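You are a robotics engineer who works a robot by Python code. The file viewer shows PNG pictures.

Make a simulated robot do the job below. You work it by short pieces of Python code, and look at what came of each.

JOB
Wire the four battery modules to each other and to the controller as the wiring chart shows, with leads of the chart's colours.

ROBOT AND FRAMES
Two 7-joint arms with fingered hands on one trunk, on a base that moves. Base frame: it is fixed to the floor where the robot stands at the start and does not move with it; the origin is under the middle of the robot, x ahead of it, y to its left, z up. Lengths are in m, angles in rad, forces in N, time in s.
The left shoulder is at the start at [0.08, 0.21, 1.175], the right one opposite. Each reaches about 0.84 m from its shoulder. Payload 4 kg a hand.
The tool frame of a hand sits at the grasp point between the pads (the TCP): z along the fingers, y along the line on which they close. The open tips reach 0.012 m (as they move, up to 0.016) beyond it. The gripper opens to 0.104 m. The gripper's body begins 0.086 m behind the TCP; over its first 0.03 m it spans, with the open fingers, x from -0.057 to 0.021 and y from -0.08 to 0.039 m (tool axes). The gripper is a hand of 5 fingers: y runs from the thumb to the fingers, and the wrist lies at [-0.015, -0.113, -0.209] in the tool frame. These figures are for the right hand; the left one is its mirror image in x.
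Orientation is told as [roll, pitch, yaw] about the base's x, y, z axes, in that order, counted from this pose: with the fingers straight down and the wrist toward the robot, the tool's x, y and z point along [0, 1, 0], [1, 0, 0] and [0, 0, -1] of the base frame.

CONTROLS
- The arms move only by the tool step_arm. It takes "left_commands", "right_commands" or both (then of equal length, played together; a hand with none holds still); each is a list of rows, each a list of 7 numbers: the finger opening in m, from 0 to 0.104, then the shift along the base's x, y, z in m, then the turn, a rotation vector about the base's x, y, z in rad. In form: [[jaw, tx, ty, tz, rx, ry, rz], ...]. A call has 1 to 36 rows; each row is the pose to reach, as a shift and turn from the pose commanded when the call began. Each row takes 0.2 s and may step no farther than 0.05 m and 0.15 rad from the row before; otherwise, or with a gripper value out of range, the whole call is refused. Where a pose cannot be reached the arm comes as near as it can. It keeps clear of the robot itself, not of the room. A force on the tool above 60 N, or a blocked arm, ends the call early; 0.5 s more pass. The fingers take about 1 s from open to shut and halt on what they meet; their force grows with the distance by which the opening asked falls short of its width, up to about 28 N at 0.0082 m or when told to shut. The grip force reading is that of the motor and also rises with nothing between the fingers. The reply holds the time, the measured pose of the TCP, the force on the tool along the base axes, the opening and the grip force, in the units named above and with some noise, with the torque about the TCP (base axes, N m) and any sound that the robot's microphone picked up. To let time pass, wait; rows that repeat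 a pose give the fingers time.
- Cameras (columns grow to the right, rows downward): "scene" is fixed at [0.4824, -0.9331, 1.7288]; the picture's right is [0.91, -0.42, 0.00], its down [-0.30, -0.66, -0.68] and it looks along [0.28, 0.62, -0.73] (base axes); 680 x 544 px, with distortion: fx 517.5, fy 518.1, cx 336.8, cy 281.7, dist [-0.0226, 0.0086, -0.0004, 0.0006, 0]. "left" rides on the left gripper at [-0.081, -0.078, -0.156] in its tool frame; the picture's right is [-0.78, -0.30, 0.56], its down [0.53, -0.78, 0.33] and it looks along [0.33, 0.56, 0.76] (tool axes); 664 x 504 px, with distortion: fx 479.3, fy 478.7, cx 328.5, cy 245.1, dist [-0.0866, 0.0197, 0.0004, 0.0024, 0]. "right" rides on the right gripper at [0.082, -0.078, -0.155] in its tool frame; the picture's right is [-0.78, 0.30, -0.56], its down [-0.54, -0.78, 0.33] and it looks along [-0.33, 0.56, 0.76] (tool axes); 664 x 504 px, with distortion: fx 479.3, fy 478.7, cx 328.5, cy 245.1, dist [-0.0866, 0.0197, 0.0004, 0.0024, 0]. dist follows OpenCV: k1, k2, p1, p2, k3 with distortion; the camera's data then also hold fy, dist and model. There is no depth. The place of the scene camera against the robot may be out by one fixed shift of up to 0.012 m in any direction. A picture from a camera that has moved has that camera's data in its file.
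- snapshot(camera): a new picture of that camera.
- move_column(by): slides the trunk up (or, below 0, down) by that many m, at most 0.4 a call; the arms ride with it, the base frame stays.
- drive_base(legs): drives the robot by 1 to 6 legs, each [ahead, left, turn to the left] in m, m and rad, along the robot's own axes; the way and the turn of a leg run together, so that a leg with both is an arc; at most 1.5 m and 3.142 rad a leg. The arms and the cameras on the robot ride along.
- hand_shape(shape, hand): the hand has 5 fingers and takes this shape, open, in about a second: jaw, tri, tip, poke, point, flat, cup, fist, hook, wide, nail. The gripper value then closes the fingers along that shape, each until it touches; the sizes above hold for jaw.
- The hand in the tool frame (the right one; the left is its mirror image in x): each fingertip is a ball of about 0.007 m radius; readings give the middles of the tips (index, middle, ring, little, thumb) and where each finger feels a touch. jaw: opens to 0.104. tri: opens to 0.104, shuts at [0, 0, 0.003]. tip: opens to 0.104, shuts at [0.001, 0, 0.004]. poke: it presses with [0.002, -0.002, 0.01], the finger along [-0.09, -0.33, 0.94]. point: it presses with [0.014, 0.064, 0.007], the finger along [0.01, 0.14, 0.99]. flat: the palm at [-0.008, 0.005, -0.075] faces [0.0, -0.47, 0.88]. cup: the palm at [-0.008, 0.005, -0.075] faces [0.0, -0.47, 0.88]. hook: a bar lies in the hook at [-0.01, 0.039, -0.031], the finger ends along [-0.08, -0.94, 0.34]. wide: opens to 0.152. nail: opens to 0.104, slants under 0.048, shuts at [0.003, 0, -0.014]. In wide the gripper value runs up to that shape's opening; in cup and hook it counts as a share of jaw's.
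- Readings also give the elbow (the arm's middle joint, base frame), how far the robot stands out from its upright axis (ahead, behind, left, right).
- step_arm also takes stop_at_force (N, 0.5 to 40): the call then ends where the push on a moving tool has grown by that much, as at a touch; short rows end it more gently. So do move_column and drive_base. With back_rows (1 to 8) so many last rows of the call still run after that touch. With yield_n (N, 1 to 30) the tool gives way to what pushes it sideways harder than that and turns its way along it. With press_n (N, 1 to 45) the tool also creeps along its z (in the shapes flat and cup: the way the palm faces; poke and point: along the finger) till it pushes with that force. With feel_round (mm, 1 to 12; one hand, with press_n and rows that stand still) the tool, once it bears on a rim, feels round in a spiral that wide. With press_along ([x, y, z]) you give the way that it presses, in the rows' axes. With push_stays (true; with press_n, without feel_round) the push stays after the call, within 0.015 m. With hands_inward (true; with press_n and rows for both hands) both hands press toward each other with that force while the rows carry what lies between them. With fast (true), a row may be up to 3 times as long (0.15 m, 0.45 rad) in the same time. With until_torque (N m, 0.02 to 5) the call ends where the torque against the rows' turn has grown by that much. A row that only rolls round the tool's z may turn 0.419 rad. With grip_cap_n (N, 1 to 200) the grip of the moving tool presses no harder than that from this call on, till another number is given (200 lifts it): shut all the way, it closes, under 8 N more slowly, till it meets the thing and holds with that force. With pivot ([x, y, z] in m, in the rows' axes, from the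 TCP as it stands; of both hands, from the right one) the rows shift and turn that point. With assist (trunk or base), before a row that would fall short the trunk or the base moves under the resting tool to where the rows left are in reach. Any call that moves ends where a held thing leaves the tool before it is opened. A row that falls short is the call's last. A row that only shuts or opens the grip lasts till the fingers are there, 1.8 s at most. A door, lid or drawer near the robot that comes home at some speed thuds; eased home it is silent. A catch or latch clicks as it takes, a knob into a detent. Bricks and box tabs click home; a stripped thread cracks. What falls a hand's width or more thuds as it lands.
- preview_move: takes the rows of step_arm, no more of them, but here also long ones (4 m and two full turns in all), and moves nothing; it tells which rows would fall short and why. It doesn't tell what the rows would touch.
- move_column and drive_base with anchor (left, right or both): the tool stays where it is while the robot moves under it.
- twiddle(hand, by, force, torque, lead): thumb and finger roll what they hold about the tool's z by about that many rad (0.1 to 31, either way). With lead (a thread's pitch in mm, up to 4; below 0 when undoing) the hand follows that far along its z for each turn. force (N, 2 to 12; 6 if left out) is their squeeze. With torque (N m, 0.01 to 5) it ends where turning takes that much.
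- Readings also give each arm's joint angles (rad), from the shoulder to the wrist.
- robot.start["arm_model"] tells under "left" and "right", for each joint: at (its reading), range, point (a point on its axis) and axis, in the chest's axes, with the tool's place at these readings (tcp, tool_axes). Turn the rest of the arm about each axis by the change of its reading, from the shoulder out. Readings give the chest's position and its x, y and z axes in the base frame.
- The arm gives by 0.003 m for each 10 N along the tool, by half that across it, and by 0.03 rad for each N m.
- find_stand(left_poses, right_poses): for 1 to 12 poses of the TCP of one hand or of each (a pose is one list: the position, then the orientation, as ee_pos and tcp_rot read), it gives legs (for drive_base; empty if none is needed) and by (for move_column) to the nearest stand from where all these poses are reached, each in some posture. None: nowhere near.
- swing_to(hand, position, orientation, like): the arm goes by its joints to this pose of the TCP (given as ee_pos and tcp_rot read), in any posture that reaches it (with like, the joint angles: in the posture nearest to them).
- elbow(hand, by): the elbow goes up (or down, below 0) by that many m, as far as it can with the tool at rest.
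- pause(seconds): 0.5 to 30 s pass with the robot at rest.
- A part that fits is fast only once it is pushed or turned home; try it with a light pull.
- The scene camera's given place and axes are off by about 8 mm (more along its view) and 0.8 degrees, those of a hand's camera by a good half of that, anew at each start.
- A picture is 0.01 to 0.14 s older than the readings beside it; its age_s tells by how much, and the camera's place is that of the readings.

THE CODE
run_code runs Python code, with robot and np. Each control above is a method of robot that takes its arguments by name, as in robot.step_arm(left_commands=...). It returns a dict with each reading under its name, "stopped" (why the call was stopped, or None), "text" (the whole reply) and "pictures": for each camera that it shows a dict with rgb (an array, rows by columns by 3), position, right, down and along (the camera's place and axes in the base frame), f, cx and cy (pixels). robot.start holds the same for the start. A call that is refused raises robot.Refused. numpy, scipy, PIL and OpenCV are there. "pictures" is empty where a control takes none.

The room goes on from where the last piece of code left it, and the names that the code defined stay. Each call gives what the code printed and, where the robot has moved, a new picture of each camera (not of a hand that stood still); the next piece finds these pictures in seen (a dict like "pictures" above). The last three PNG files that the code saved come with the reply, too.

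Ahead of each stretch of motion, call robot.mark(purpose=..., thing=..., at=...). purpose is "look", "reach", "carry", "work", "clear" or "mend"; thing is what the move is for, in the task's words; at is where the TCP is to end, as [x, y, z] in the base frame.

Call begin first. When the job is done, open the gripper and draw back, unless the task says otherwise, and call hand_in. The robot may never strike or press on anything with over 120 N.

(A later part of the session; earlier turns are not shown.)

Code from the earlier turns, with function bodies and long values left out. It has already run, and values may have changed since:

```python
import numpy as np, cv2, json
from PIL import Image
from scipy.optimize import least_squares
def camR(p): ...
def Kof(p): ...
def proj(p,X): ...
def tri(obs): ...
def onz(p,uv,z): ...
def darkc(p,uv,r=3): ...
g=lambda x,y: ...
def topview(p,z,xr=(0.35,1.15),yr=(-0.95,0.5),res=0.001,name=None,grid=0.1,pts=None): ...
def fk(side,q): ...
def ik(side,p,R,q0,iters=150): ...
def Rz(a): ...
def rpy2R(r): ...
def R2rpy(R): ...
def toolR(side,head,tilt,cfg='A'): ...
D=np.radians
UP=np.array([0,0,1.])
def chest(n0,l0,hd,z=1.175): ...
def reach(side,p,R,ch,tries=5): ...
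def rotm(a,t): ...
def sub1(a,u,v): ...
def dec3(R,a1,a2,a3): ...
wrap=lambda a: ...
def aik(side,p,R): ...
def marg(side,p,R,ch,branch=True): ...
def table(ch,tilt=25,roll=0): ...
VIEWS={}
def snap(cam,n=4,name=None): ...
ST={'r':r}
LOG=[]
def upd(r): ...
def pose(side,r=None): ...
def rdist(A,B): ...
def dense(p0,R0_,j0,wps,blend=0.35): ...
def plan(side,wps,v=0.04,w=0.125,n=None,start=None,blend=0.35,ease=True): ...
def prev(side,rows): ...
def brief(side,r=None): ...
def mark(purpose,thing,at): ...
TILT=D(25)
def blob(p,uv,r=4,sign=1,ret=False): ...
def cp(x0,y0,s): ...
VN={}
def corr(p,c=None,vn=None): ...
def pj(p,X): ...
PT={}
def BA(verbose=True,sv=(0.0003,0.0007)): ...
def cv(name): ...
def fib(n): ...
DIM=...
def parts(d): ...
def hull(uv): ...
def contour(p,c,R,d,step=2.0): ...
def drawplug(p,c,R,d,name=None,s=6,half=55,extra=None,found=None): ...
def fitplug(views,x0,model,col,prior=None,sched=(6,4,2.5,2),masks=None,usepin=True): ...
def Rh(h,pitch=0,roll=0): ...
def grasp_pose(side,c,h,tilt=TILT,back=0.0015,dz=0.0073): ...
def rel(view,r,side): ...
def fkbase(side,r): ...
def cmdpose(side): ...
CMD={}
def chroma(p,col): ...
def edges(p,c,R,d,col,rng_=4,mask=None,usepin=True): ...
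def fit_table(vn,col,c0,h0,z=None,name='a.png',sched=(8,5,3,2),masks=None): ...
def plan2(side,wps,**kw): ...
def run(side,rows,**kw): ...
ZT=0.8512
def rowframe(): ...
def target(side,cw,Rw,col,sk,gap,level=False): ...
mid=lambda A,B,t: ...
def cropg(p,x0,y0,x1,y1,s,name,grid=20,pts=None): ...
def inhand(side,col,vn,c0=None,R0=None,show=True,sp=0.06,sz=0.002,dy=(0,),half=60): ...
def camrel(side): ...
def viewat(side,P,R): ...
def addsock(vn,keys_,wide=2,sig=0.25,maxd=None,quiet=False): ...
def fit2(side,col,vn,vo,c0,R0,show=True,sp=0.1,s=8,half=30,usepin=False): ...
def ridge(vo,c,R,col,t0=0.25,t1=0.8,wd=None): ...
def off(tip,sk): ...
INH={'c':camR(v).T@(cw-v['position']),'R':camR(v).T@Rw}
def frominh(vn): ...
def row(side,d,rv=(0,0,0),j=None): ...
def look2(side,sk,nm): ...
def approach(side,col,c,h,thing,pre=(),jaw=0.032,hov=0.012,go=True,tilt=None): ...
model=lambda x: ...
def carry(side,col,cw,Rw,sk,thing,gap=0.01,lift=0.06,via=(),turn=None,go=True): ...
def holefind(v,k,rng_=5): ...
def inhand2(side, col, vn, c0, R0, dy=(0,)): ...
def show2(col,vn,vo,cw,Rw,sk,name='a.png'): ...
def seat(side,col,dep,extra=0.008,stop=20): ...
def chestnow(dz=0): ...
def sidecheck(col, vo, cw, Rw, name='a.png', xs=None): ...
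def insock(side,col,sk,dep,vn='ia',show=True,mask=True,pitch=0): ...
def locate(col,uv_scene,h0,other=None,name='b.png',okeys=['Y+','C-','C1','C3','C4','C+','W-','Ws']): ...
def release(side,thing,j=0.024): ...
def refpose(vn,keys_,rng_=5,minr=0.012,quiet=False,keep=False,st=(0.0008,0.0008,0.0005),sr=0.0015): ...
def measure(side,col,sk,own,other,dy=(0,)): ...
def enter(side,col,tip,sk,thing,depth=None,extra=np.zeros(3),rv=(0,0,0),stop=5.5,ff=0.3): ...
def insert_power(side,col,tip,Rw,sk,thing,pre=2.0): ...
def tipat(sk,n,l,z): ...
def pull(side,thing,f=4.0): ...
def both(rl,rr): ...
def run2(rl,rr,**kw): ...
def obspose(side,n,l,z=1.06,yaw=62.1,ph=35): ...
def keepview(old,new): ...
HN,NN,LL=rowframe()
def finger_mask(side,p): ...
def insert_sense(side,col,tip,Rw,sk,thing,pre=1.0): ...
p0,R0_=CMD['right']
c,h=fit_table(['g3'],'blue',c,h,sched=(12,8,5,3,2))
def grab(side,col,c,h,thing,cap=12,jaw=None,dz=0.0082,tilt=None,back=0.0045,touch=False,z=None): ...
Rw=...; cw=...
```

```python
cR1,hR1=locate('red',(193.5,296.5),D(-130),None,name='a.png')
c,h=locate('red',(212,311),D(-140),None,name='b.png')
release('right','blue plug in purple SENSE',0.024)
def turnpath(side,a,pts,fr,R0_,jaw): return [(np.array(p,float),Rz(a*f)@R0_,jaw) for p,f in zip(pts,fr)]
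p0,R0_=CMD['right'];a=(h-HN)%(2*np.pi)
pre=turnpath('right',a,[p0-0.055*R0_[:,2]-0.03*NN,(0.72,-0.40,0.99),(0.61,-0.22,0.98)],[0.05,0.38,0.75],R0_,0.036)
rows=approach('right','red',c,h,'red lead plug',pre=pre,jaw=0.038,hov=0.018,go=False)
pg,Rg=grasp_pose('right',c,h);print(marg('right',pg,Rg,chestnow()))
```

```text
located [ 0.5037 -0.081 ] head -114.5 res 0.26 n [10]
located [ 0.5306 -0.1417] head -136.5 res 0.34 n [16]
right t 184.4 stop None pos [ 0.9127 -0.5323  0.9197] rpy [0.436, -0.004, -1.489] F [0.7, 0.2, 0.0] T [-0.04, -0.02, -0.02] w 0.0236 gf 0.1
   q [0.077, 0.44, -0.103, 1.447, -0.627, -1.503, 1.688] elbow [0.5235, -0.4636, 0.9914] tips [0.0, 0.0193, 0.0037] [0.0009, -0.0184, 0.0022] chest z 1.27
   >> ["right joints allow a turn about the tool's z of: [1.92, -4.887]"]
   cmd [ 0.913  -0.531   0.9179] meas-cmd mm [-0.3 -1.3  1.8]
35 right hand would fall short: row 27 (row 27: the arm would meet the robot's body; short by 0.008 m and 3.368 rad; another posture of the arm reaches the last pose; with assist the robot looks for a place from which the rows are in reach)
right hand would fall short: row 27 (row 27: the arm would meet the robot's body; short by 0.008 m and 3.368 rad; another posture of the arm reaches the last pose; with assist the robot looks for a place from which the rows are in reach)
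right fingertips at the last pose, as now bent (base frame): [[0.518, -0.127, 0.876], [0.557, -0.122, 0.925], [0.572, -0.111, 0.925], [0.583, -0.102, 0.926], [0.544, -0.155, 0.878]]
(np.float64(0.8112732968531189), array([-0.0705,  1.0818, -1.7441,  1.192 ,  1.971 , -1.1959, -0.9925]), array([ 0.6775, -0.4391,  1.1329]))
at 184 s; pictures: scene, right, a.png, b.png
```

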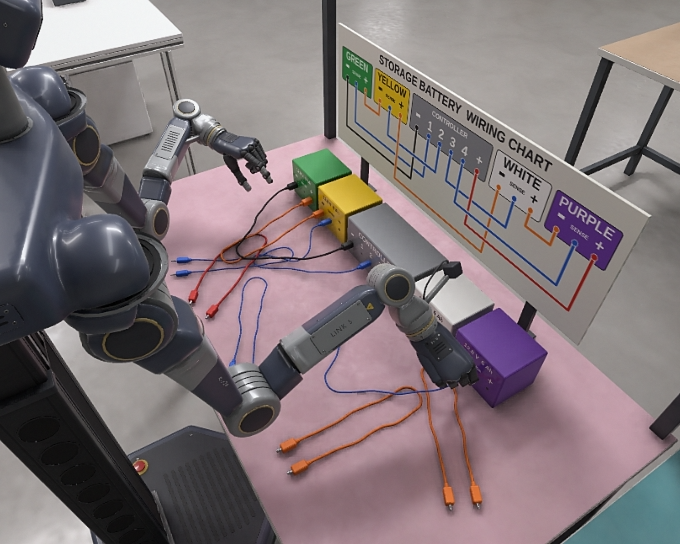

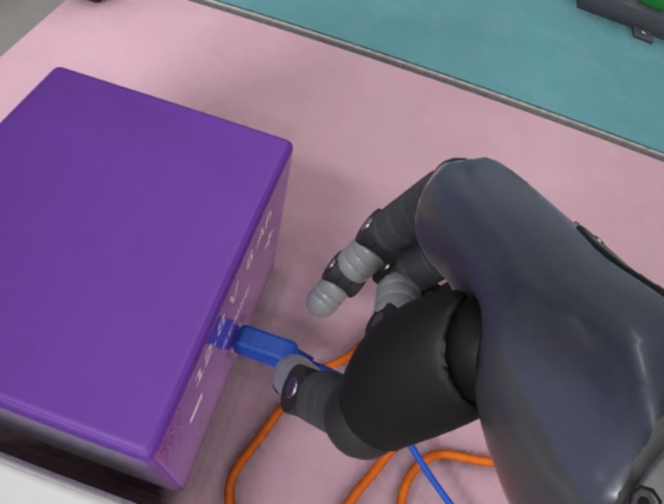

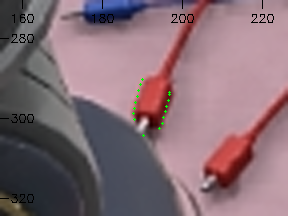

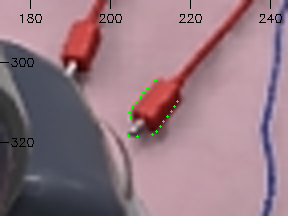

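```python
_plan=plan
def plan(side,wps,**kw):
    rows=_plan(side,wps,**kw);pv=np.zeros(3)
    for r_ in rows:
        v=np.array(r_[4:]);n=np.linalg.norm(v)
        if n>1e-6:
            alt=v-2*np.pi*v/n
            if np.linalg.norm(alt-pv)<np.linalg.norm(v-pv): v=alt
        r_[4:]=list(map(float,v));pv=v
    return rows
rows=approach('right','red',c,h,'red lead plug',pre=pre,jaw=0.038,hov=0.018)
if LOG[-1]['time']>185:
    snap('right',6,'g3');VN.pop('g3',None)
    c,h=fit_table(['g3'],'red',c,h,sched=(14,8,5,3,2))
```

```text
35 every row is in reach
right t 191.8 stop None pos [ 0.5325 -0.1398  0.8803] rpy [0.436, -0.003, 2.328] F [-0.3, -0.4, -0.5] T [0.01, -0.03, -0.02] w 0.0384 gf 0.1
   q [-0.384, 0.539, -0.588, 1.251, 1.059, -1.815, -0.974] elbow [0.5432, -0.4113, 1.0038] tips [-0.0009, 0.0264, 0.0034] [0.0003, -0.027, 0.0027] chest z 1.2704
   >> ["right joints allow a turn about the tool's z of: [1.92, -1.222]"]
   cmd [ 0.5329 -0.1395  0.8801] meas-cmd mm [-0.4 -0.3  0.2]
plug [ 0.533  -0.1418] head -140.7 res 0.26 n 118
at 192 s; pictures: scene, right, a.png
```

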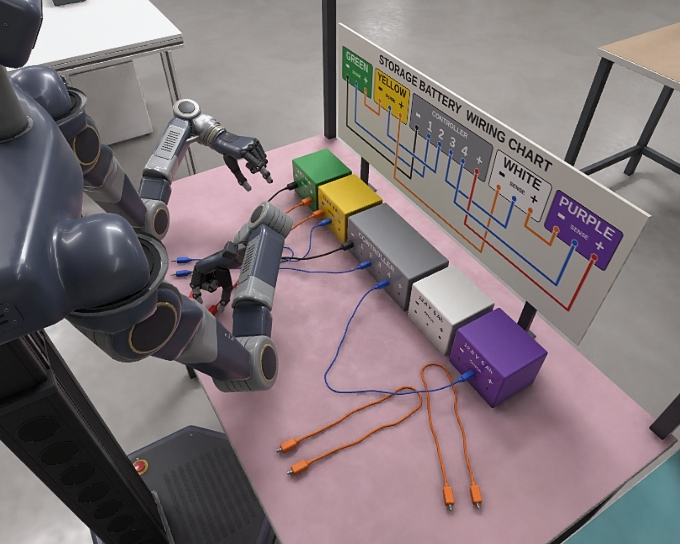

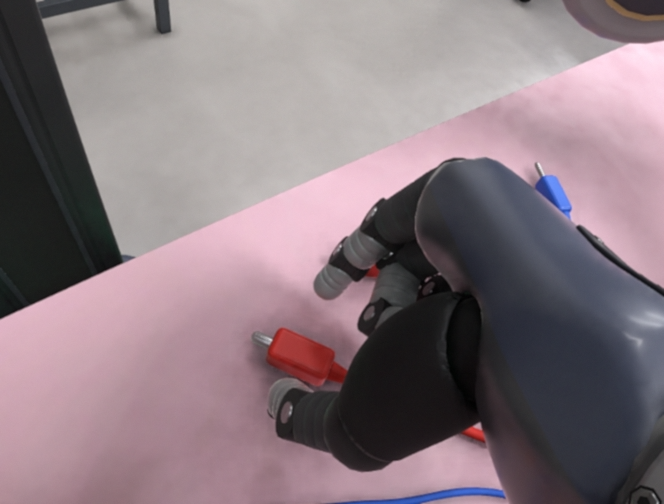

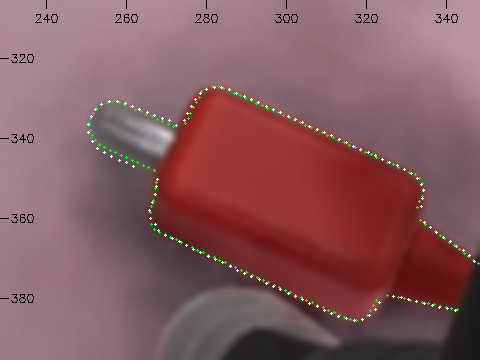

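```python
def carry(side,col,cw,Rw,sk,thing,gap=0.01,lift=0.06,via=(),turn=None,go=True,fr=None):
    pt,Rt=target(side,cw,Rw,col,sk,gap);p0,R0_=CMD[side]
    if side=='right': pt=pt+0.001*UP
    a=wrap(HN-np.arctan2(Rw[1,0],Rw[0,0]))
    if turn is not None: a=a+2*np.pi*np.round((turn-a)/(2*np.pi))
    A=p0+lift*UP;B=pt-0.03*NN+0.035*UP
    pts=[A]+[np.array(v_,float) for v_ in via]+[B]
    if len(pts)==2 and abs(a)>2: pts=[A,(A+B)/2+0.01*UP,B]
    L=np.r_[0,np.cumsum([np.linalg.norm(q-p) for p,q in zip(pts,pts[1:])])];fr=fr or 0.06+0.94*L/L[-1]
    wps=[(p,Rz(a*f)@R0_,0) for p,f in zip(pts,fr)]+[(pt,Rt,0)]
    rows=plan2(side,wps,v=0.034,w=0.125)
    if len(rows)>34: rows=plan2(side,wps,v=0.04,w=0.142)
    rows+=[rows[-1]]*max(0,min(2,36-len(rows)))
    t=prev(side,rows[:36]);print(len(rows),t.split('\n')[0])
    if go and t.startswith('every') and len(rows)<=36:
        mark('carry',thing,pt);run(side,rows);return True
    print(t);return False
cw,Rw=grab('right','red',c,h,'red lead plug',back=0.005)
if ST['r']['right_gripper_force']>8 and ST['r']['right_grip_width']>0.008:
    if carry('right','red',cw,Rw,'C+','red lead plug to controller +',lift=0.08,via=[(0.61,-0.23,0.96),(0.73,-0.31,0.955)],gap=0.014,turn=-D(212)):
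        cw,Rw,tip=measure('right','red','C+',['C+','W-','Ws'],['C1','C3','W-','Ws','W+','P-'],dy=(0,-8,8))
```

```text
right t 194.4 stop None pos [ 0.537  -0.1377  0.8638] rpy [0.438, -0.005, 2.256] F [0.2, -0.6, -0.1] T [0.02, 0.02, 0.02] w 0.0145 gf 11.8
   q [-0.367, 0.511, -0.576, 1.225, 1.037, -1.759, -0.979] elbow [0.5337, -0.4164, 1.004] tips [0.0016, 0.0108, 0.0029] [-0.0006, -0.0143, 0.001] chest z 1.2704
   >> ['right_touch: [[0.002, 0.0061, 0.003], -, -, -, [0.0003, -0.009, 0.0014]]', "right joints allow a turn about the tool's z of: [2.094, -1.222]"]
   cmd [ 0.5381 -0.1375  0.863 ] meas-cmd mm [-1.1 -0.2  0.8]
held: c [ 0.5332 -0.1435  0.8585] head -137.9 res 0.19 n 74 in tool [ 3.8 -2.1  7.6]
36 every row is in reach
right t 201.9 stop None pos [ 0.8693 -0.2978  0.895 ] rpy [0.436, 0.0, -1.503] F [0.0, -0.6, -0.1] T [-0.01, 0.01, 0.01] w 0.0146 gf 11.9
   q [-0.323, 0.62, -0.419, 1.15, -0.527, -1.847, 2.297] elbow [0.5614, -0.4099, 1.0132] tips [0.0016, 0.0108, 0.0029] [0.0008, -0.0145, 0.0018] chest z 1.2699
   >> ['right_touch: [[0.0011, 0.0067, 0.0036], -, -, -, [0.0001, -0.0078, 0.0014]]', "right joints allow a turn about the tool's z of: [1.047, -5.76]"]
   cmd [ 0.87   -0.2967  0.8964] meas-cmd mm [-0.7 -1.1 -1.4]
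m1 C+:(-0.9,3.8)73 W-:(-1.0,2.8)164 Ws:(-1.1,2.7)106 | corr [ 0.2 -1.1  0.4 -1.  -0.3 -0.9]
tip - socket (n,l,z) mm [-15.   -2.   -0.9]
own view: head 4.6 res 0.20 n 76
tip - socket (n,l,z) mm [-14.3  -2.9  -0.9]
side mm -21:+0.6(w8) -18:+0.3(w9) -15:+0.9(w13) -12:+0.8(w18) -9:-0.2(w18) 9:-0.4(w20) 11:+0.3(w19) 13:+0.4(w18) 15:-0.0(w17)
at 203 s; pictures: scene, right, b.png, a.png
```

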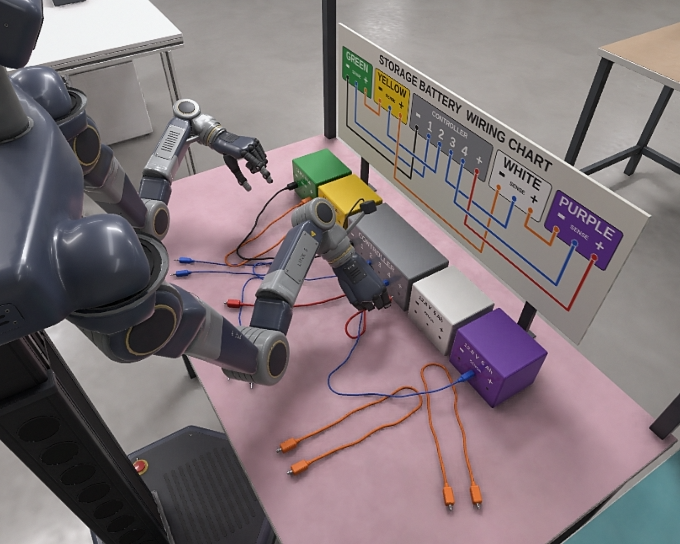

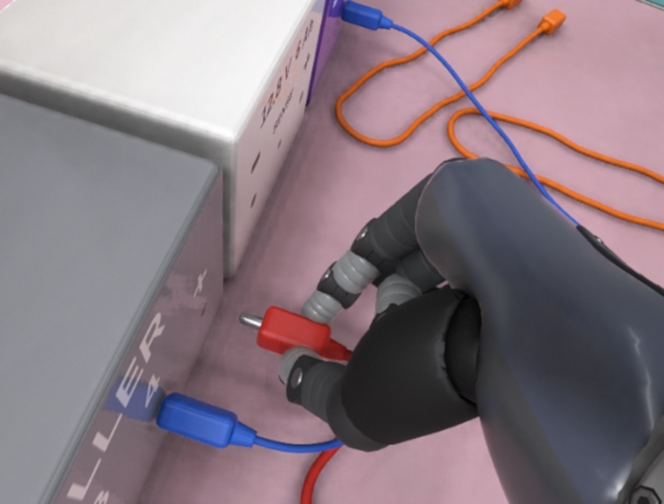

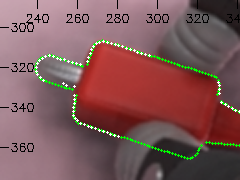

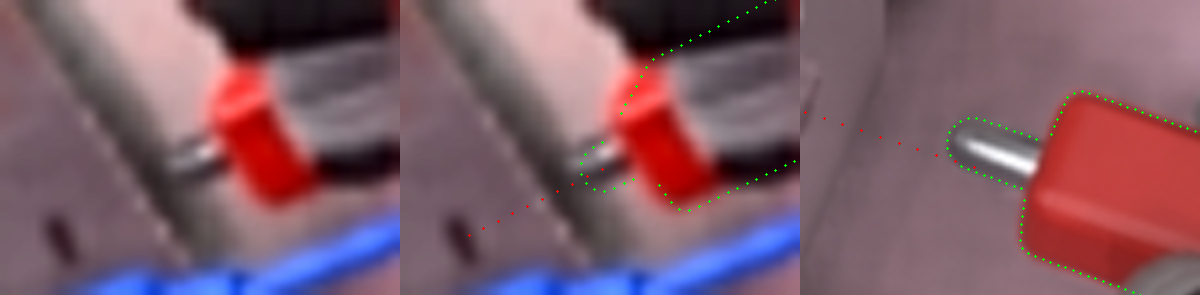

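```python
print(insert_power('right','red',tipat('C+',-13.6,-2.6,-0.6),Rw,'C+','red plug in controller +'))
```

```text
right t 204.8 stop None pos [ 0.8869 -0.2934  0.8962] rpy [0.43, -0.002, -1.506] F [-3.0, 0.2, 0.6] T [-0.05, 0.05, -0.04] w 0.0146 gf 11.7
   q [-0.333, 0.677, -0.405, 1.059, -0.511, -1.812, 2.302] elbow [0.5727, -0.4022, 1.025] tips [0.0016, 0.0108, 0.0029] [0.0008, -0.0145, 0.0018] chest z 1.2707
   >> ['right_touch: [[0.0008, 0.0068, 0.0027], -, -, -, [0.0008, -0.0083, 0.0021]]', "right joints allow a turn about the tool's z of: [1.047, -5.585]"]
   cmd [ 0.8887 -0.2913  0.897 ] meas-cmd mm [-1.8 -2.1 -0.8]
== depth mm 4.4
in socket: depth 0.9 yaw -2.1 lateral 0.0 res 0.22 n 45
right t 206.0 stop None pos [ 0.8899 -0.2911  0.8975] rpy [0.428, -0.003, -1.509] F [-7.8, -3.1, 1.1] T [-0.03, 0.04, -0.08] w 0.0121 gf 19.0
   q [-0.34, 0.698, -0.401, 1.03, -0.506, -1.808, 2.306] elbow [0.5758, -0.3968, 1.0274] tips [0.0002, 0.0124, 0.0041] [0.0005, -0.0117, 0.0016] chest z 1.2704
   >> ['right_touch: [[0.001, 0.0079, 0.0039], -, -, -, [-0.0002, -0.0064, 0.0018]]', "right joints allow a turn about the tool's z of: [1.047, -5.585]"]
   cmd [ 0.8937 -0.2893  0.897 ] meas-cmd mm [-3.8 -1.8  0.5]
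in socket: depth 4.5 yaw -2.5 lateral 0.8 res 0.35 n 40
right t 207.7 stop None pos [ 0.8954 -0.2904  0.8974] rpy [0.421, -0.007, -1.515] F [-15.5, -7.9, 0.5] T [-0.04, 0.05, -0.15] w 0.0116 gf 25.5
   q [-0.347, 0.728, -0.394, 0.974, -0.499, -1.794, 2.311] elbow [0.5831, -0.3934, 1.0326] tips [0.0002, 0.0124, 0.0041] [-0.0006, -0.0112, 0.0011] chest z 1.2697
   >> ['right_touch: [[0.0009, 0.0082, 0.0046], -, -, -, [-0.0007, -0.0062, 0.0015]]', "right joints allow a turn about the tool's z of: [1.047, -5.585]", 'heard: snap']
   cmd [ 0.9029 -0.2863  0.897 ] meas-cmd mm [-7.5 -4.1  0.4]
right t 208.7 stop None pos [ 0.8929 -0.2915  0.8957] rpy [0.436, 0.001, -1.504] F [6.4, -0.2, -1.3] T [-0.02, 0.01, 0.01] w 0.0111 gf 25.9
   q [-0.337, 0.689, -0.4, 1.042, -0.515, -1.801, 2.306] elbow [0.5741, -0.3981, 1.0254] tips [0.0014, 0.0112, 0.0043] [0.0011, -0.012, 0.002] chest z 1.2705
   >> ['right_touch: [[0.0004, 0.0075, 0.0028], -, -, -, [0.0011, -0.0075, 0.0021]]', "right joints allow a turn about the tool's z of: [1.047, -5.585]"]
   cmd [ 0.8894 -0.2901  0.897 ] meas-cmd mm [ 3.5 -1.4 -1.3]
== pull N 6.3
in socket: depth 9.3 yaw -3.1 lateral -0.3 res 0.33 n 43
True
at 209 s; pictures: scene, right, a.png
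```

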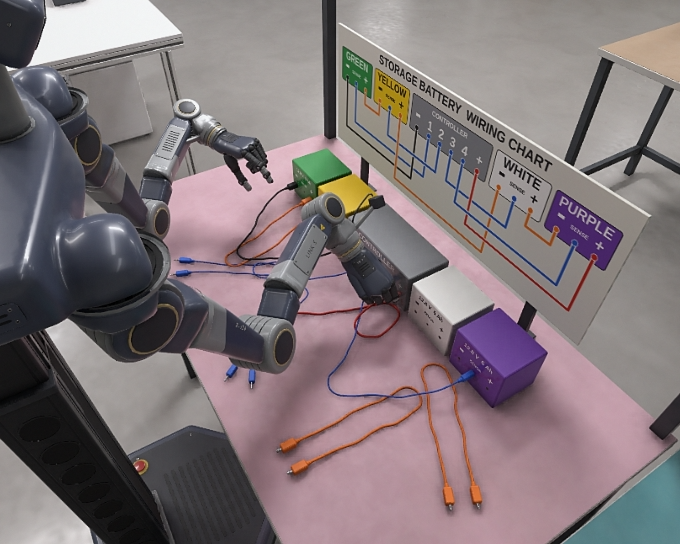

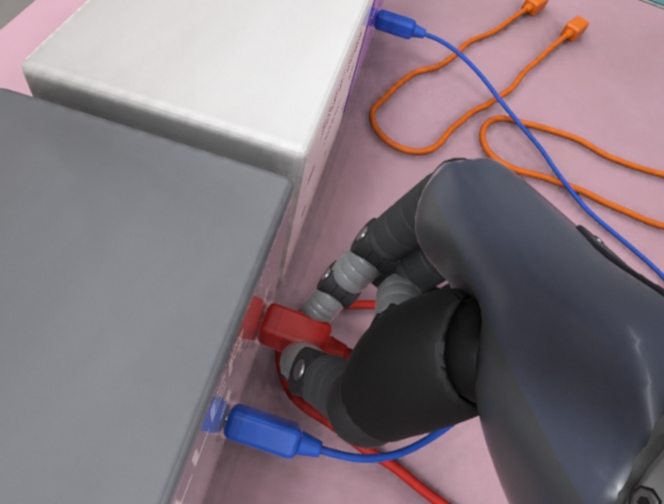

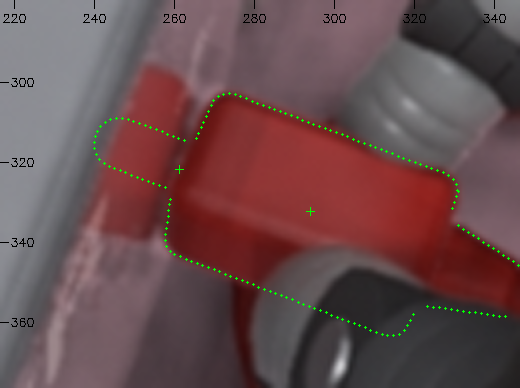

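```python
p=snap('left',6,'lo');refpose('lo',['C1','C3','W-','Ws','W+','P-'],4,quiet=True)
Image.fromarray(p['rgb']).save('a.png')
print(onz(cv('S0'),(233,303),0.858),onz(cv('S0'),(300,312),0.854))
print(pj(cv('lo'),[[0.57,-0.13,0.858],[0.62,-0.17,0.858]]))
cropg(snap('scene',6,'sc'),180,230,420,400,3,'b.png');
```

```text
[ 0.5819 -0.138   0.858 ] [ 0.7094 -0.2211  0.854 ]
[[900.4805 114.9091]
 [772.1841 111.561 ]]
at 209 s; pictures: a.png, b.png
```

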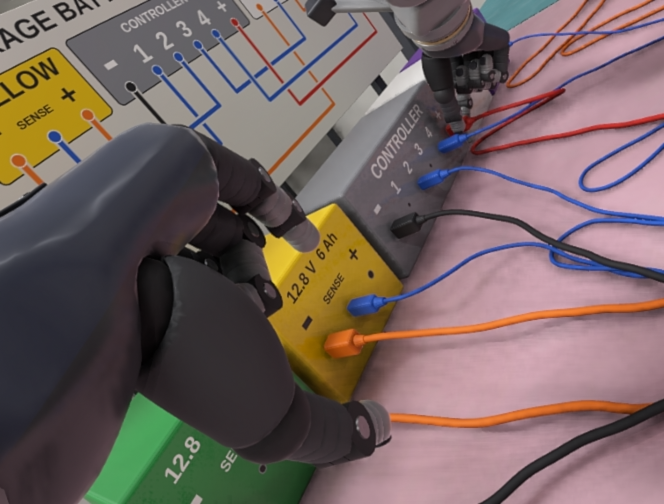

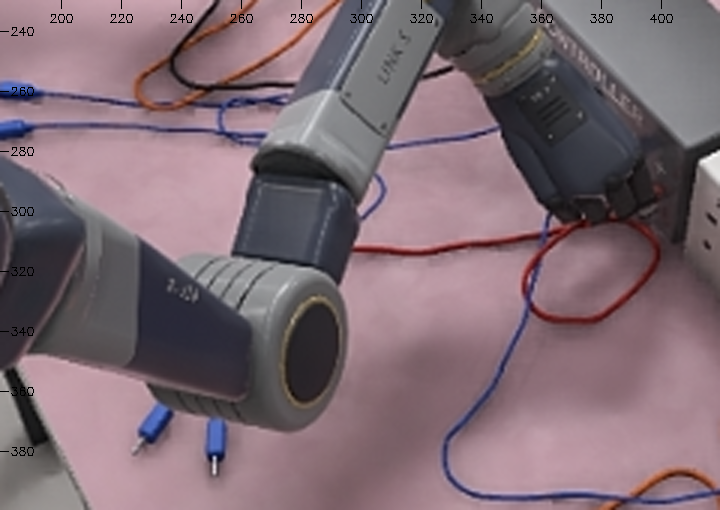

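```python
release('right','red plug in controller +',0.025)
c=np.array([0.65,-0.185]);h=D(150)
def hover(side,c,h,pre,thing,back=0.09,jaw=0.06):
    pg,Rg=grasp_pose(side,c,h);rows=plan2(side,list(pre)+[(pg-back*Rg[:,2]+0.01*UP,Rg,jaw)],v=0.035);rows+=[rows[-1]]
    t=prev(side,rows);print(len(rows),t.split('\n')[0])
    if t.startswith('every'): mark('reach',thing,pg);run(side,rows)
p0,R0_=CMD['right']
hover('right',c,h,turnpath('right',h-HN,[p0-0.055*R0_[:,2]-0.03*NN,(0.76,-0.26,0.985)],[0.05,0.5],R0_,0.04),'red lead, second plug')
snap('right',6,'g3');VN.pop('g3',None)
```

```text
right t 209.9 stop None pos [ 0.8846 -0.2936  0.9189] rpy [0.434, 0.001, -1.504] F [-0.1, 0.0, 0.6] T [0.0, 0.01, 0.02] w 0.0277 gf 0.1
   q [-0.33, 0.688, -0.4, 1.122, -0.524, -1.864, 2.258] elbow [0.5755, -0.4028, 1.0273] tips [0.0004, 0.0199, 0.0031] [0.0002, -0.0209, 0.0035] chest z 1.2698
   >> ["right joints allow a turn about the tool's z of: [1.047, -5.76]"]
   cmd [ 0.8844 -0.2916  0.9182] meas-cmd mm [ 0.2 -2.   0.7]
24 every row is in reach
right t 214.9 stop None pos [ 0.6853 -0.2047  0.9547] rpy [0.434, 0.001, 1.048] F [-1.0, 0.2, 0.5] T [-0.02, 0.0, 0.01] w 0.0584 gf 0.1
   q [0.204, 0.339, -0.555, 1.772, 0.831, -1.593, -0.208] elbow [0.497, -0.4868, 0.985] tips [0.0003, 0.037, 0.0045] [0.0001, -0.0382, 0.003] chest z 1.2703
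   >> ["right joints allow a turn about the tool's z of: [3.316, -2.967]"]
   cmd [ 0.6857 -0.2056  0.9537] meas-cmd mm [-0.4  0.9  1. ]
at 215 s; pictures: scene, right
```

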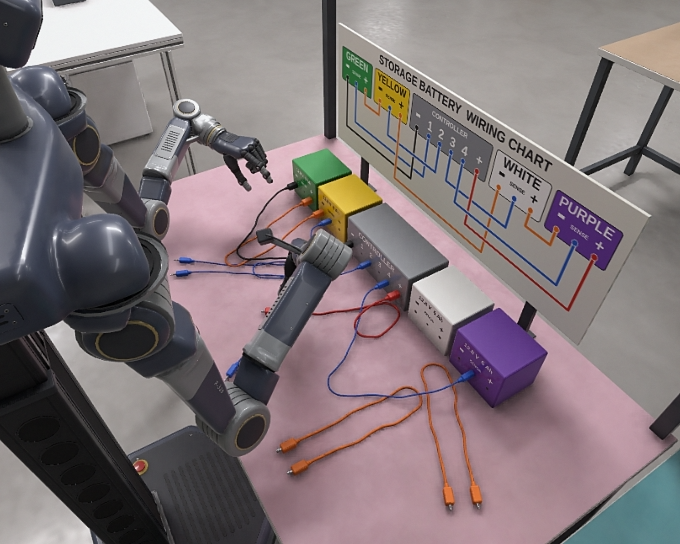

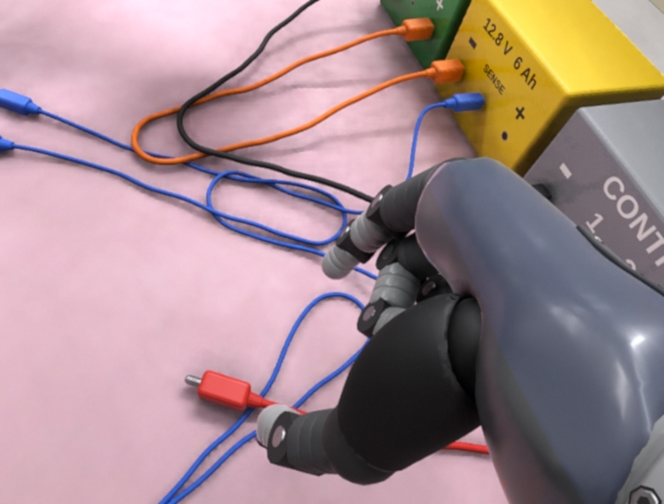

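```python
refpose('g3',['Y+','C-','C1'],5)
c,h=fit_table(['g3'],'red',onz(cv('g3'),(224,390),0.858)[:2],D(150),name=None,sched=(8,5,3,2))
f=np.array([np.cos(h),np.sin(h)]);s_=np.array([-f[1],f[0]])
pts=[c+f*a+s_*b for a in (0,-0.005) for b in (-0.019,0.019)]
a=topview(cv('g3'),0.853,(c[0]-0.06,c[0]+0.06),(c[1]-0.07,c[1]+0.07),0.00025,None,grid=0,pts=pts)
b=cropg(VIEWS['g3'],170,345,330,465,4,None,pts=pj(cv('g3'),[[*p,0.853] for p in pts]))
hh=min(len(a),len(b));Image.fromarray(np.hstack([a[:hh],b[:hh]])).save('a.png')
```

```text
g3 Y+:(-0.5,0.3)381 C-:(4.7,2.4)271 C1:- | corr [-0.1  1.5 -0.3  0.3  0.8  0.2]
plug [ 0.6512 -0.195 ] head 153.3 res 0.10 n 92
at 215 s; pictures: a.png
```

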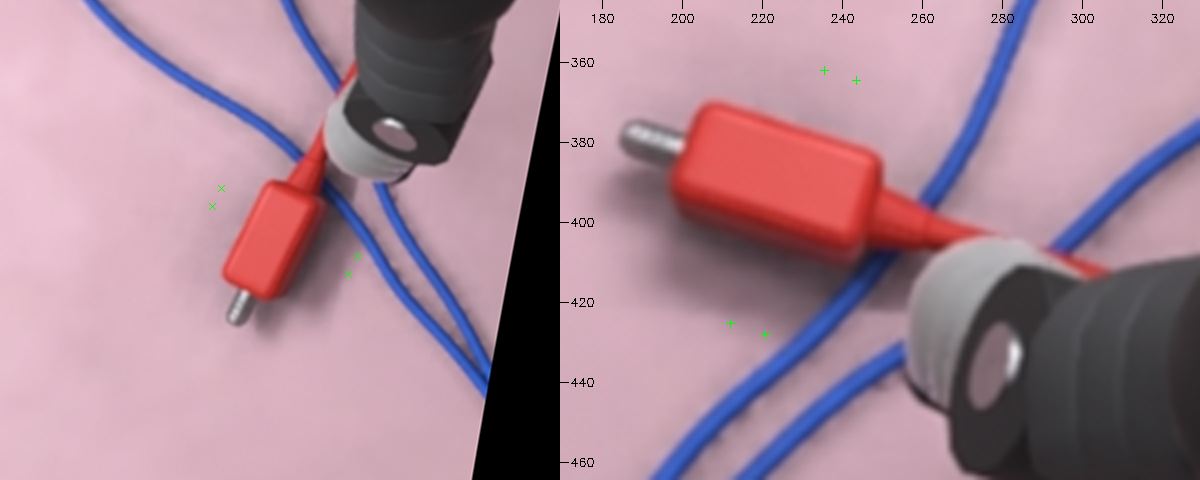

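```python
pg,Rg=grasp_pose('right',c,h,back=0.003)
mark('reach','red lead, second plug',pg)
rows=plan2('right',[(pg-0.03*Rg[:,2]+0.012*UP,Rg,0.034),(pg+0.014*UP,Rg,0.03)],v=0.03);rows+=[rows[-1]]
run('right',rows);snap('right',6,'g3');VN.pop('g3',None)
c,h=fit_table(['g3'],'red',c,h,sched=(8,5,3,2),name=None)
cw,Rw=grab('right','red',c,h,'red lead, second plug',back=0.0035,jaw=0.024,touch=True)
cropg(VIEWS['gr'],200,260,400,420,3,'a.png');
```

```text
right t 216.6 stop None pos [ 0.6564 -0.1971  0.8751] rpy [0.438, 0.0, 1.097] F [-0.1, 0.8, -0.1] T [0.0, -0.05, -0.01] w 0.0243 gf 0.1
   q [0.213, 0.15, -0.581, 1.674, 0.763, -1.442, -0.428] elbow [0.4403, -0.4779, 0.9722] tips [-0.0001, 0.0181, 0.0041] [-0.0006, -0.0196, 0.0031] chest z 1.2702
   >> ["right joints allow a turn about the tool's z of: [1.745, -2.793]"]
   cmd [ 0.6554 -0.1971  0.8761] meas-cmd mm [ 1.  0. -1.]
plug [ 0.651 -0.198] head 153.3 res 0.28 n 98
right t 218.5 stop stopped in row 7 (right hand): the force on the tool changed by as much as was asked; the commanded pose now lies on the row's line, as far along as the tool got pos [ 0.6545 -0.2005  0.8638] rpy [0.438, 0.0, 1.097] F [0.2, 0.1, 1.7] T [-0.04, 0.03, 0.03] w 0.0215 gf 0.0
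   q [0.222, 0.133, -0.574, 1.651, 0.761, -1.424, -0.466] elbow [0.431, -0.4808, 0.9682] tips [0.0003, 0.019, 0.0043] [-0.0002, -0.0203, 0.0026] chest z 1.2702
   >> ["right joints allow a turn about the tool's z of: [1.745, -2.793]", "stopped in row 7 (right hand): the force on the tool changed by as much as was asked; the commanded pose now lies on the row's line, as far along as the tool got"]
   cmd [ 0.6555 -0.2002  0.8631] meas-cmd mm [-1.  -0.3  0.7]
right t 220.2 stop None pos [ 0.6556 -0.2022  0.8635] rpy [0.438, 0.0, 1.097] F [-0.9, -0.5, 1.1] T [-0.02, 0.0, -0.01] w 0.0067 gf 12.0
   q [0.225, 0.131, -0.572, 1.653, 0.761, -1.426, -0.469] elbow [0.4322, -0.4806, 0.9689] tips [-0.0001, 0.0095, 0.0037] [0.0006, -0.0142, 0.0037] chest z 1.2702
   >> ['right_touch: [[0.0013, 0.0056, 0.0036], -, -, -, [0.0009, -0.0093, 0.0027]]', "right joints allow a turn about the tool's z of: [1.745, -2.793]"]
   cmd [ 0.6555 -0.2002  0.8634] meas-cmd mm [ 0.1 -2.   0.1]
held: c [ 0.6496 -0.1963  0.8585] head 160.3 res 0.15 n 21 in tool [5.1 2.5 7.9]
at 220 s; pictures: scene, right, b.png, a.png
```

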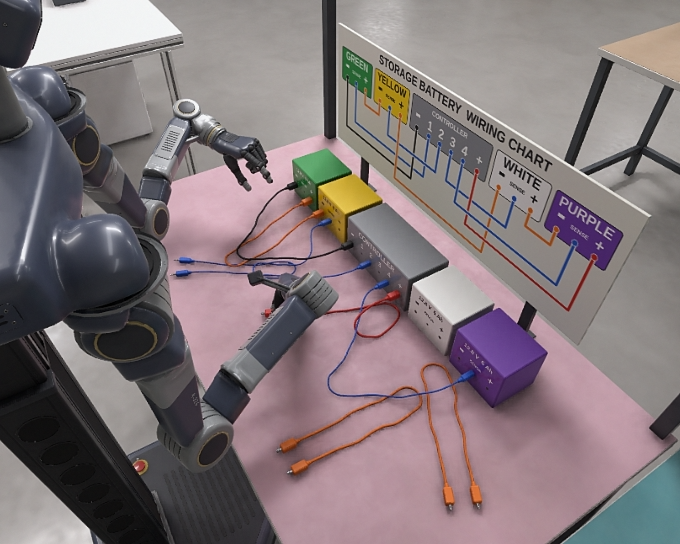

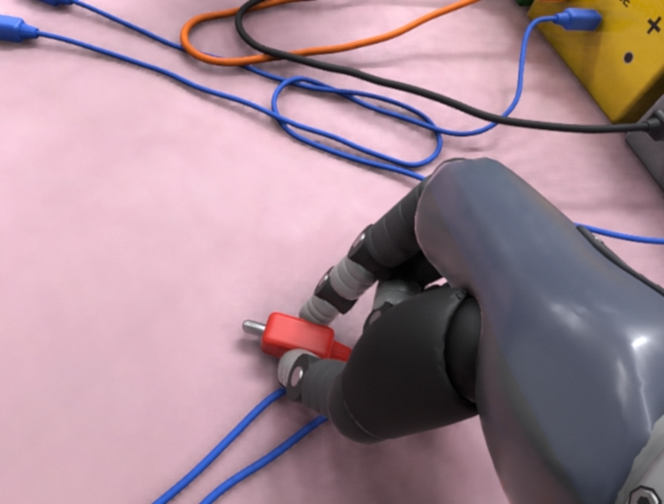

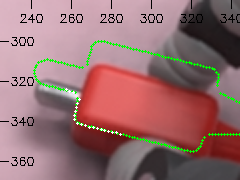

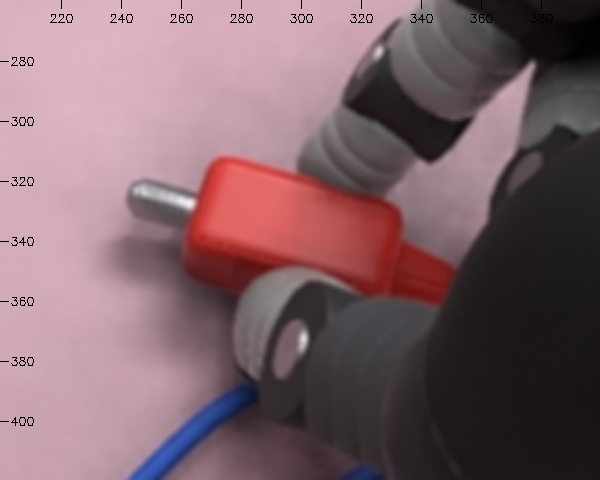

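```python
def heldfit(side,col,h,back,z=None,vn='gr'):
    snap(side,3,vn);VN.pop(vn,None);v=cv(vn);mk=finger_mask(side,v);z=z or ZT+DIM[col]['H']/2+0.0003
    model=lambda x:(np.array([x[0],x[1],z]),Rh(x[2]),DIM[col]);best=None
    P,R=pose(side);T=np.array(ST['r'][side+'_fingertips'])[[0,4]].mean(0);f=np.array([np.cos(h),np.sin(h),0]);s_=np.cross(UP,f)
    for d,b in [(0,0),(-7,0),(7,0),(0,0.003),(0,-0.003)]:
        c0=P+R@T+(back+0.001)*f+b*s_
        x,E,e=fitplug([v],[c0[0],c0[1],h+D(d)],model,col,None,(9,5,3,2),[mk]);sc=len(E[0])-60*e
        if best is None or sc>best[0]: best=(sc,x,E,e)
    sc,x,E,e=best;cw,Rw,_=model(x)
    print('held: c',cw,'head %.1f'%np.degrees(x[2]),'res %.2f n %d'%(e,len(E[0])),'in tool',np.round(R.T@(cw-P)*1000,1))
    INH.update(c=camR(v).T@(cw-v['position']),R=camR(v).T@Rw,n=len(E[0]))
    drawplug(v,cw,Rw,DIM[col],'b.png',s=2,half=60,found=[q[4] for q in E[0]])
    return cw,Rw
def grab(side,col,c,h,thing,cap=12,jaw=None,dz=0.0082,tilt=None,back=0.0045,touch=False,z=None):
    pg,Rg=grasp_pose(side,c,h,tilt=TILT if tilt is None else tilt,back=back,dz=dz);j=jaw or DIM[col]['W']+0.016
    mark('reach',thing,pg)
    if touch:
        rows=plan2(side,[(pg+0.004*UP,Rg,j),(pg+0.002*UP,Rg,j)],n=3)
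        rows+=[rows[-1][:3]+[rows[-1][3]-0.0012*i]+rows[-1][4:] for i in range(1,7)]
        run(side,rows,stop_at_force=2.5);rows=[row(side,0.0003*UP)]
    else: rows=plan2(side,[(pg+0.003*UP,Rg,j),(pg,Rg,j)],n=3)
    rows=rows[:len(rows)-touch]+[[DIM[col]['W']+0.004]+rows[-1][1:],[0.0]+rows[-1][1:],[0.0]+rows[-1][1:]]
    r=run(side,rows,grip_cap_n=cap)
    return heldfit(side,col,h,back,z)
held=lambda side:ST['r'][side+'_gripper_force']>8 and INH['n']>45
cw,Rw=heldfit('right','red',h,0.0035)
if held('right'):
    if carry('right','red',cw,Rw,'P+','red lead plug to purple +',lift=0.07,via=[(0.71,-0.33,0.95),(0.79,-0.50,0.95)],gap=0.014,turn=-D(150)):
        cw,Rw,tip=measure('right','red','P+',['P-','P+'],['C1','C3','W-','Ws','W+','P-'],dy=(0,-8,8))
```

```text
held: c [ 0.6486 -0.2014  0.8585] head 157.7 res 0.21 n 74 in tool [ 3.8 -2.5  7.3]
27 every row is in reach
right t 225.7 stop None pos [ 0.9057 -0.5783  0.897 ] rpy [0.433, 0.001, -1.533] F [-0.1, 0.9, -0.7] T [0.01, 0.01, 0.02] w 0.0052 gf 12.0
   q [0.379, 0.422, -0.374, 1.422, -0.524, -1.463, 1.742] elbow [0.5124, -0.5021, 0.9874] tips [-0.0001, 0.0095, 0.0037] [0.0002, -0.014, 0.0041] chest z 1.2708
   >> ['right_touch: [[0.0013, 0.0061, 0.0042], -, -, -, [0.0011, -0.009, 0.003]]', "right joints allow a turn about the tool's z of: [1.92, -4.712]"]
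   cmd [ 0.9046 -0.5769  0.8968] meas-cmd mm [ 1.1 -1.4  0.2]
m1 no holes
tip - socket (n,l,z) mm [-13.2  -1.4   1.4]
own view: head 3.0 res 0.21 n 71
tip - socket (n,l,z) mm [-12.6  -2.9   1.4]
side mm -21:-0.9(w12) -18:-0.6(w14) -15:-1.2(w17) -12:-2.9(w16) -9:-5.7(w12) 9:+0.2(w19) 11:+0.2(w19) 13:+0.2(w19) 15:+0.5(w19)
at 228 s; pictures: scene, right, b.png, a.png
```

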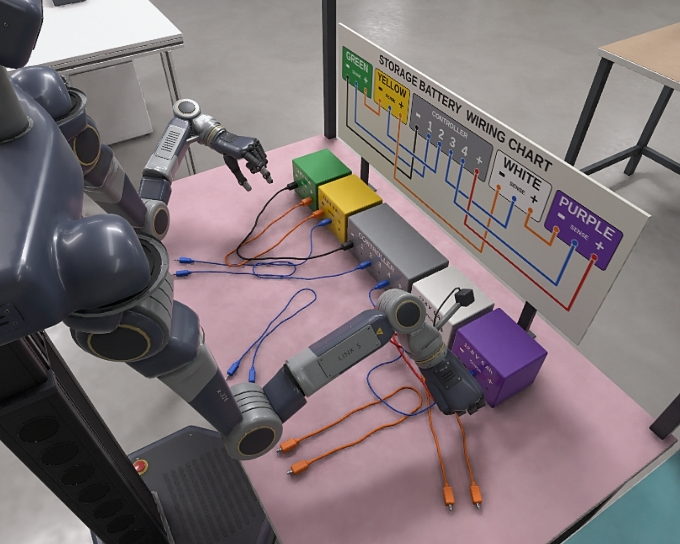

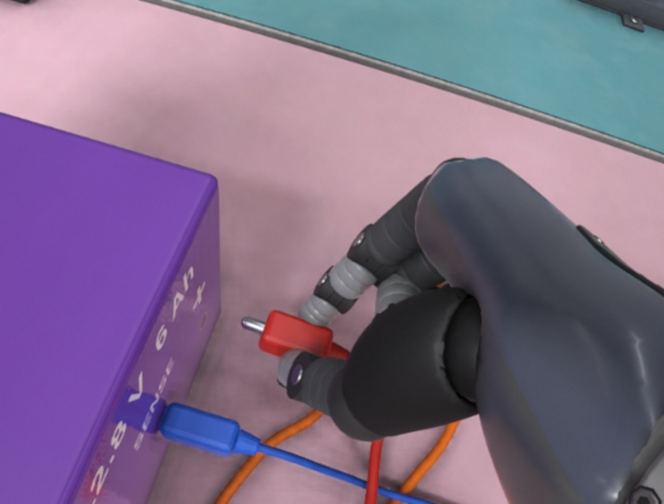

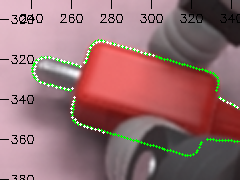

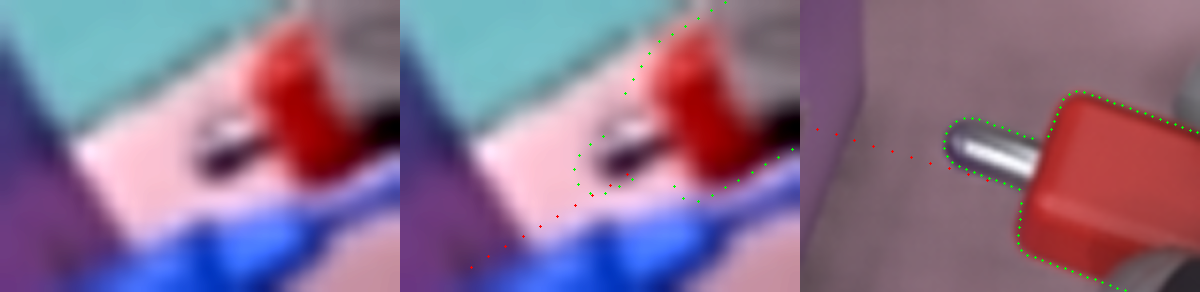

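```python
def holezoom(vn,ks,name='a.png',S=7):
    v=cv(vn);ims=[]
    for k in ks:
        u=pj(v,PT[k])[0];x0,y0=int(u[0]-20),int(u[1]-22);a=cropg(v,x0,y0,x0+40,y0+44,S,None,grid=0).astype(float);lo,hi=np.percentile(a,1,axis=(0,1)),np.percentile(a,99,axis=(0,1));a=np.clip((a-lo)/(hi-lo)*255,0,255).astype(np.uint8);b=a.copy()
        t=np.linspace(0,2*np.pi,24,endpoint=False);rad=0.003 if k[1] in '+-' else 0.002
        for q in pj(v,PT[k]+rad*(np.outer(np.cos(t),LL)+np.outer(np.sin(t),UP))): cv2.circle(b,(int((q[0]-x0+.5)*S),int((q[1]-y0+.5)*S)),1,(0,255,0),-1)
        ims+=[a,b];print(k,u,'origin',x0,y0)
    hh=min(map(len,ims));Image.fromarray(np.hstack([i[:hh] for i in ims])).save(name)
snap('right',12,'m1');VN.pop('m1',None);holezoom('m1',['P+'])
```

```text
P+ [208.5143 318.6378] origin 188 296
at 230 s; pictures: a.png
```

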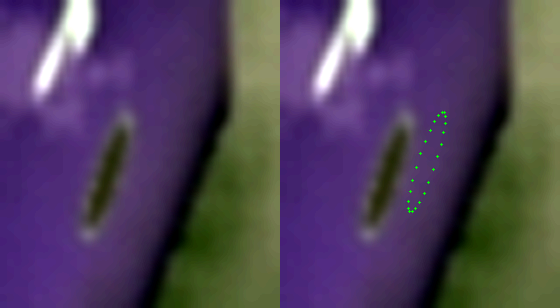

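```python
def refman(vn,obs,st=(0.0012,0.0012,0.0005),sr=0.0015):
    X=np.array([PT[k] for k in obs]);U=np.array(list(obs.values()),float)
    f=lambda x:np.r_[((pj(corr(VIEWS[vn],None,x),X)-U)/0.3).ravel(),x/np.r_[st,[sr]*3]]
    VN[vn]=least_squares(f,np.zeros(6),x_scale=0.001).x;print('corr',np.round(VN[vn]*1000,1))
refman('m1',{'P+':(202.8,320.8)})
cw,Rw=frominh('m1');cw,Rw,tip=inhand2('right','red','m1',cw,Rw,(0,-4));off(tip,'P+')
snap('left',12,'m2');refpose('m2',['C1','C3','W-','Ws','W+','P-'],4)
show2('red','m1','m2',cw,Rw,'P+');sidecheck('red','m2',cw,Rw,None)
```

```text
corr [-1.5 -1.7  0.  -0.5  0.4 -0.3]
own view: head 2.6 res 0.21 n 71
tip - socket (n,l,z) mm [-14.5  -4.5   1.5]
m2 C1:(2.2,0.8)246 C3:(2.1,0.8)214 W-:(1.8,0.9)337 Ws:(1.8,0.8)254 W+:(1.8,0.8)284 P-:(1.6,0.7)61 | corr [ 0.8  0.3  0.5 -1.5 -2.2  0.5]
side mm -21:-0.7(w13) -18:-1.4(w12) -15:-1.4(w15) -12:-2.3(w17) -9:-4.6(w13) 9:-0.3(w20) 11:-0.4(w19) 13:-0.6(w19) 15:-0.3(w19)
at 233 s; pictures: a.png
```

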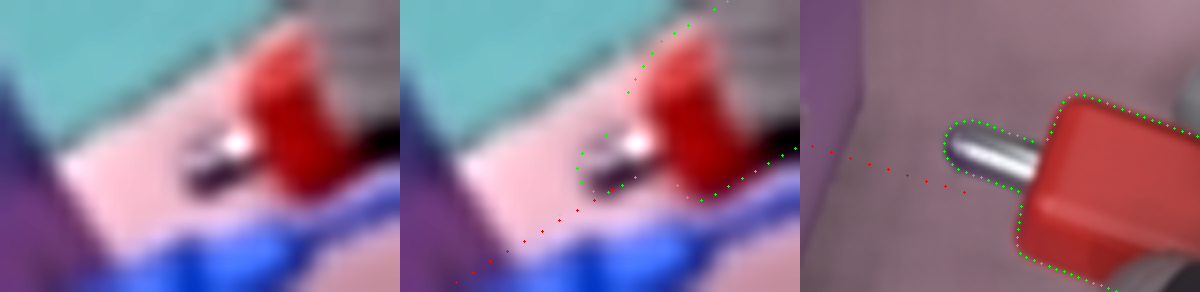

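```python
print(insert_power('right','red',tipat('P+',-14.5,-4.6,1.2),Rw,'P+','red plug in purple +'))
cropg(snap('left',4),400,0,664,200,3,'b.png');
```

```text
right t 235.1 stop None pos [ 0.9228 -0.5711  0.897 ] rpy [0.436, -0.006, -1.496] F [-1.1, -0.4, -0.7] T [0.05, 0.05, 0.01] w 0.006 gf 12.6
   q [0.358, 0.464, -0.377, 1.361, -0.51, -1.428, 1.742] elbow [0.5249, -0.5079, 0.9958] tips [0.0008, 0.0092, 0.0042] [-0.0005, -0.0107, 0.0027] chest z 1.2708
   >> ['right_touch: [[0.0013, 0.0094, 0.004], -, -, -, [-0.0019, -0.0061, 0.0027]]', "right joints allow a turn about the tool's z of: [1.92, -4.538]"]
   cmd [ 0.9242 -0.5704  0.8956] meas-cmd mm [-1.4 -0.7  1.4]
== depth mm 3.3
in socket: depth 3.4 yaw 1.9 lateral -0.4 res 0.25 n 44
right t 237.7 stop None pos [ 0.9265 -0.5695  0.8964] rpy [0.434, -0.003, -1.5] F [-7.1, -2.3, 1.4] T [0.01, 0.06, -0.04] w 0.0052 gf 19.4
   q [0.351, 0.478, -0.375, 1.342, -0.508, -1.431, 1.749] elbow [0.5289, -0.5037, 0.9974] tips [0.0008, 0.0092, 0.0042] [-0.0005, -0.0107, 0.0027] chest z 1.27
   >> ['right_touch: [[0.0012, 0.0091, 0.0037], -, -, -, [-0.0006, -0.0065, 0.0025]]', "right joints allow a turn about the tool's z of: [1.92, -4.538]"]
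   cmd [ 0.9292 -0.5684  0.8956] meas-cmd mm [-2.7 -1.1  0.8]
in socket: depth 6.2 yaw 3.0 lateral 1.1 res 0.29 n 42
right t 239.9 stop stopped in row 7 (right hand): the force on the tool changed by as much as was asked; the commanded pose now lies on the row's line, as far along as the tool got pos [ 0.9286 -0.5713  0.8951] rpy [0.427, -0.008, -1.5] F [-7.9, -0.4, 0.9] T [0.02, 0.03, -0.04] w 0.004 gf 25.9
   q [0.344, 0.496, -0.37, 1.321, -0.506, -1.438, 1.745] elbow [0.5357, -0.5072, 0.9979] tips [0.0008, 0.0092, 0.0042] [-0.0012, -0.0106, 0.0018] chest z 1.27
   >> ['right_touch: [[0.0012, 0.0093, 0.0053], -, -, -, [-0.001, -0.0058, 0.0033]]', "right joints allow a turn about the tool's z of: [1.92, -4.538]", "stopped in row 7 (right hand): the force on the tool changed by as much as was asked; the commanded pose now lies on the row's line, as far along as the tool got"]
   cmd [ 0.9304 -0.5685  0.8955] meas-cmd mm [-1.8 -2.8 -0.4]
in socket: depth 6.9 yaw 4.7 lateral 0.1 res 0.26 n 42
False
at 240 s; pictures: scene, right, a.png, b.png
```

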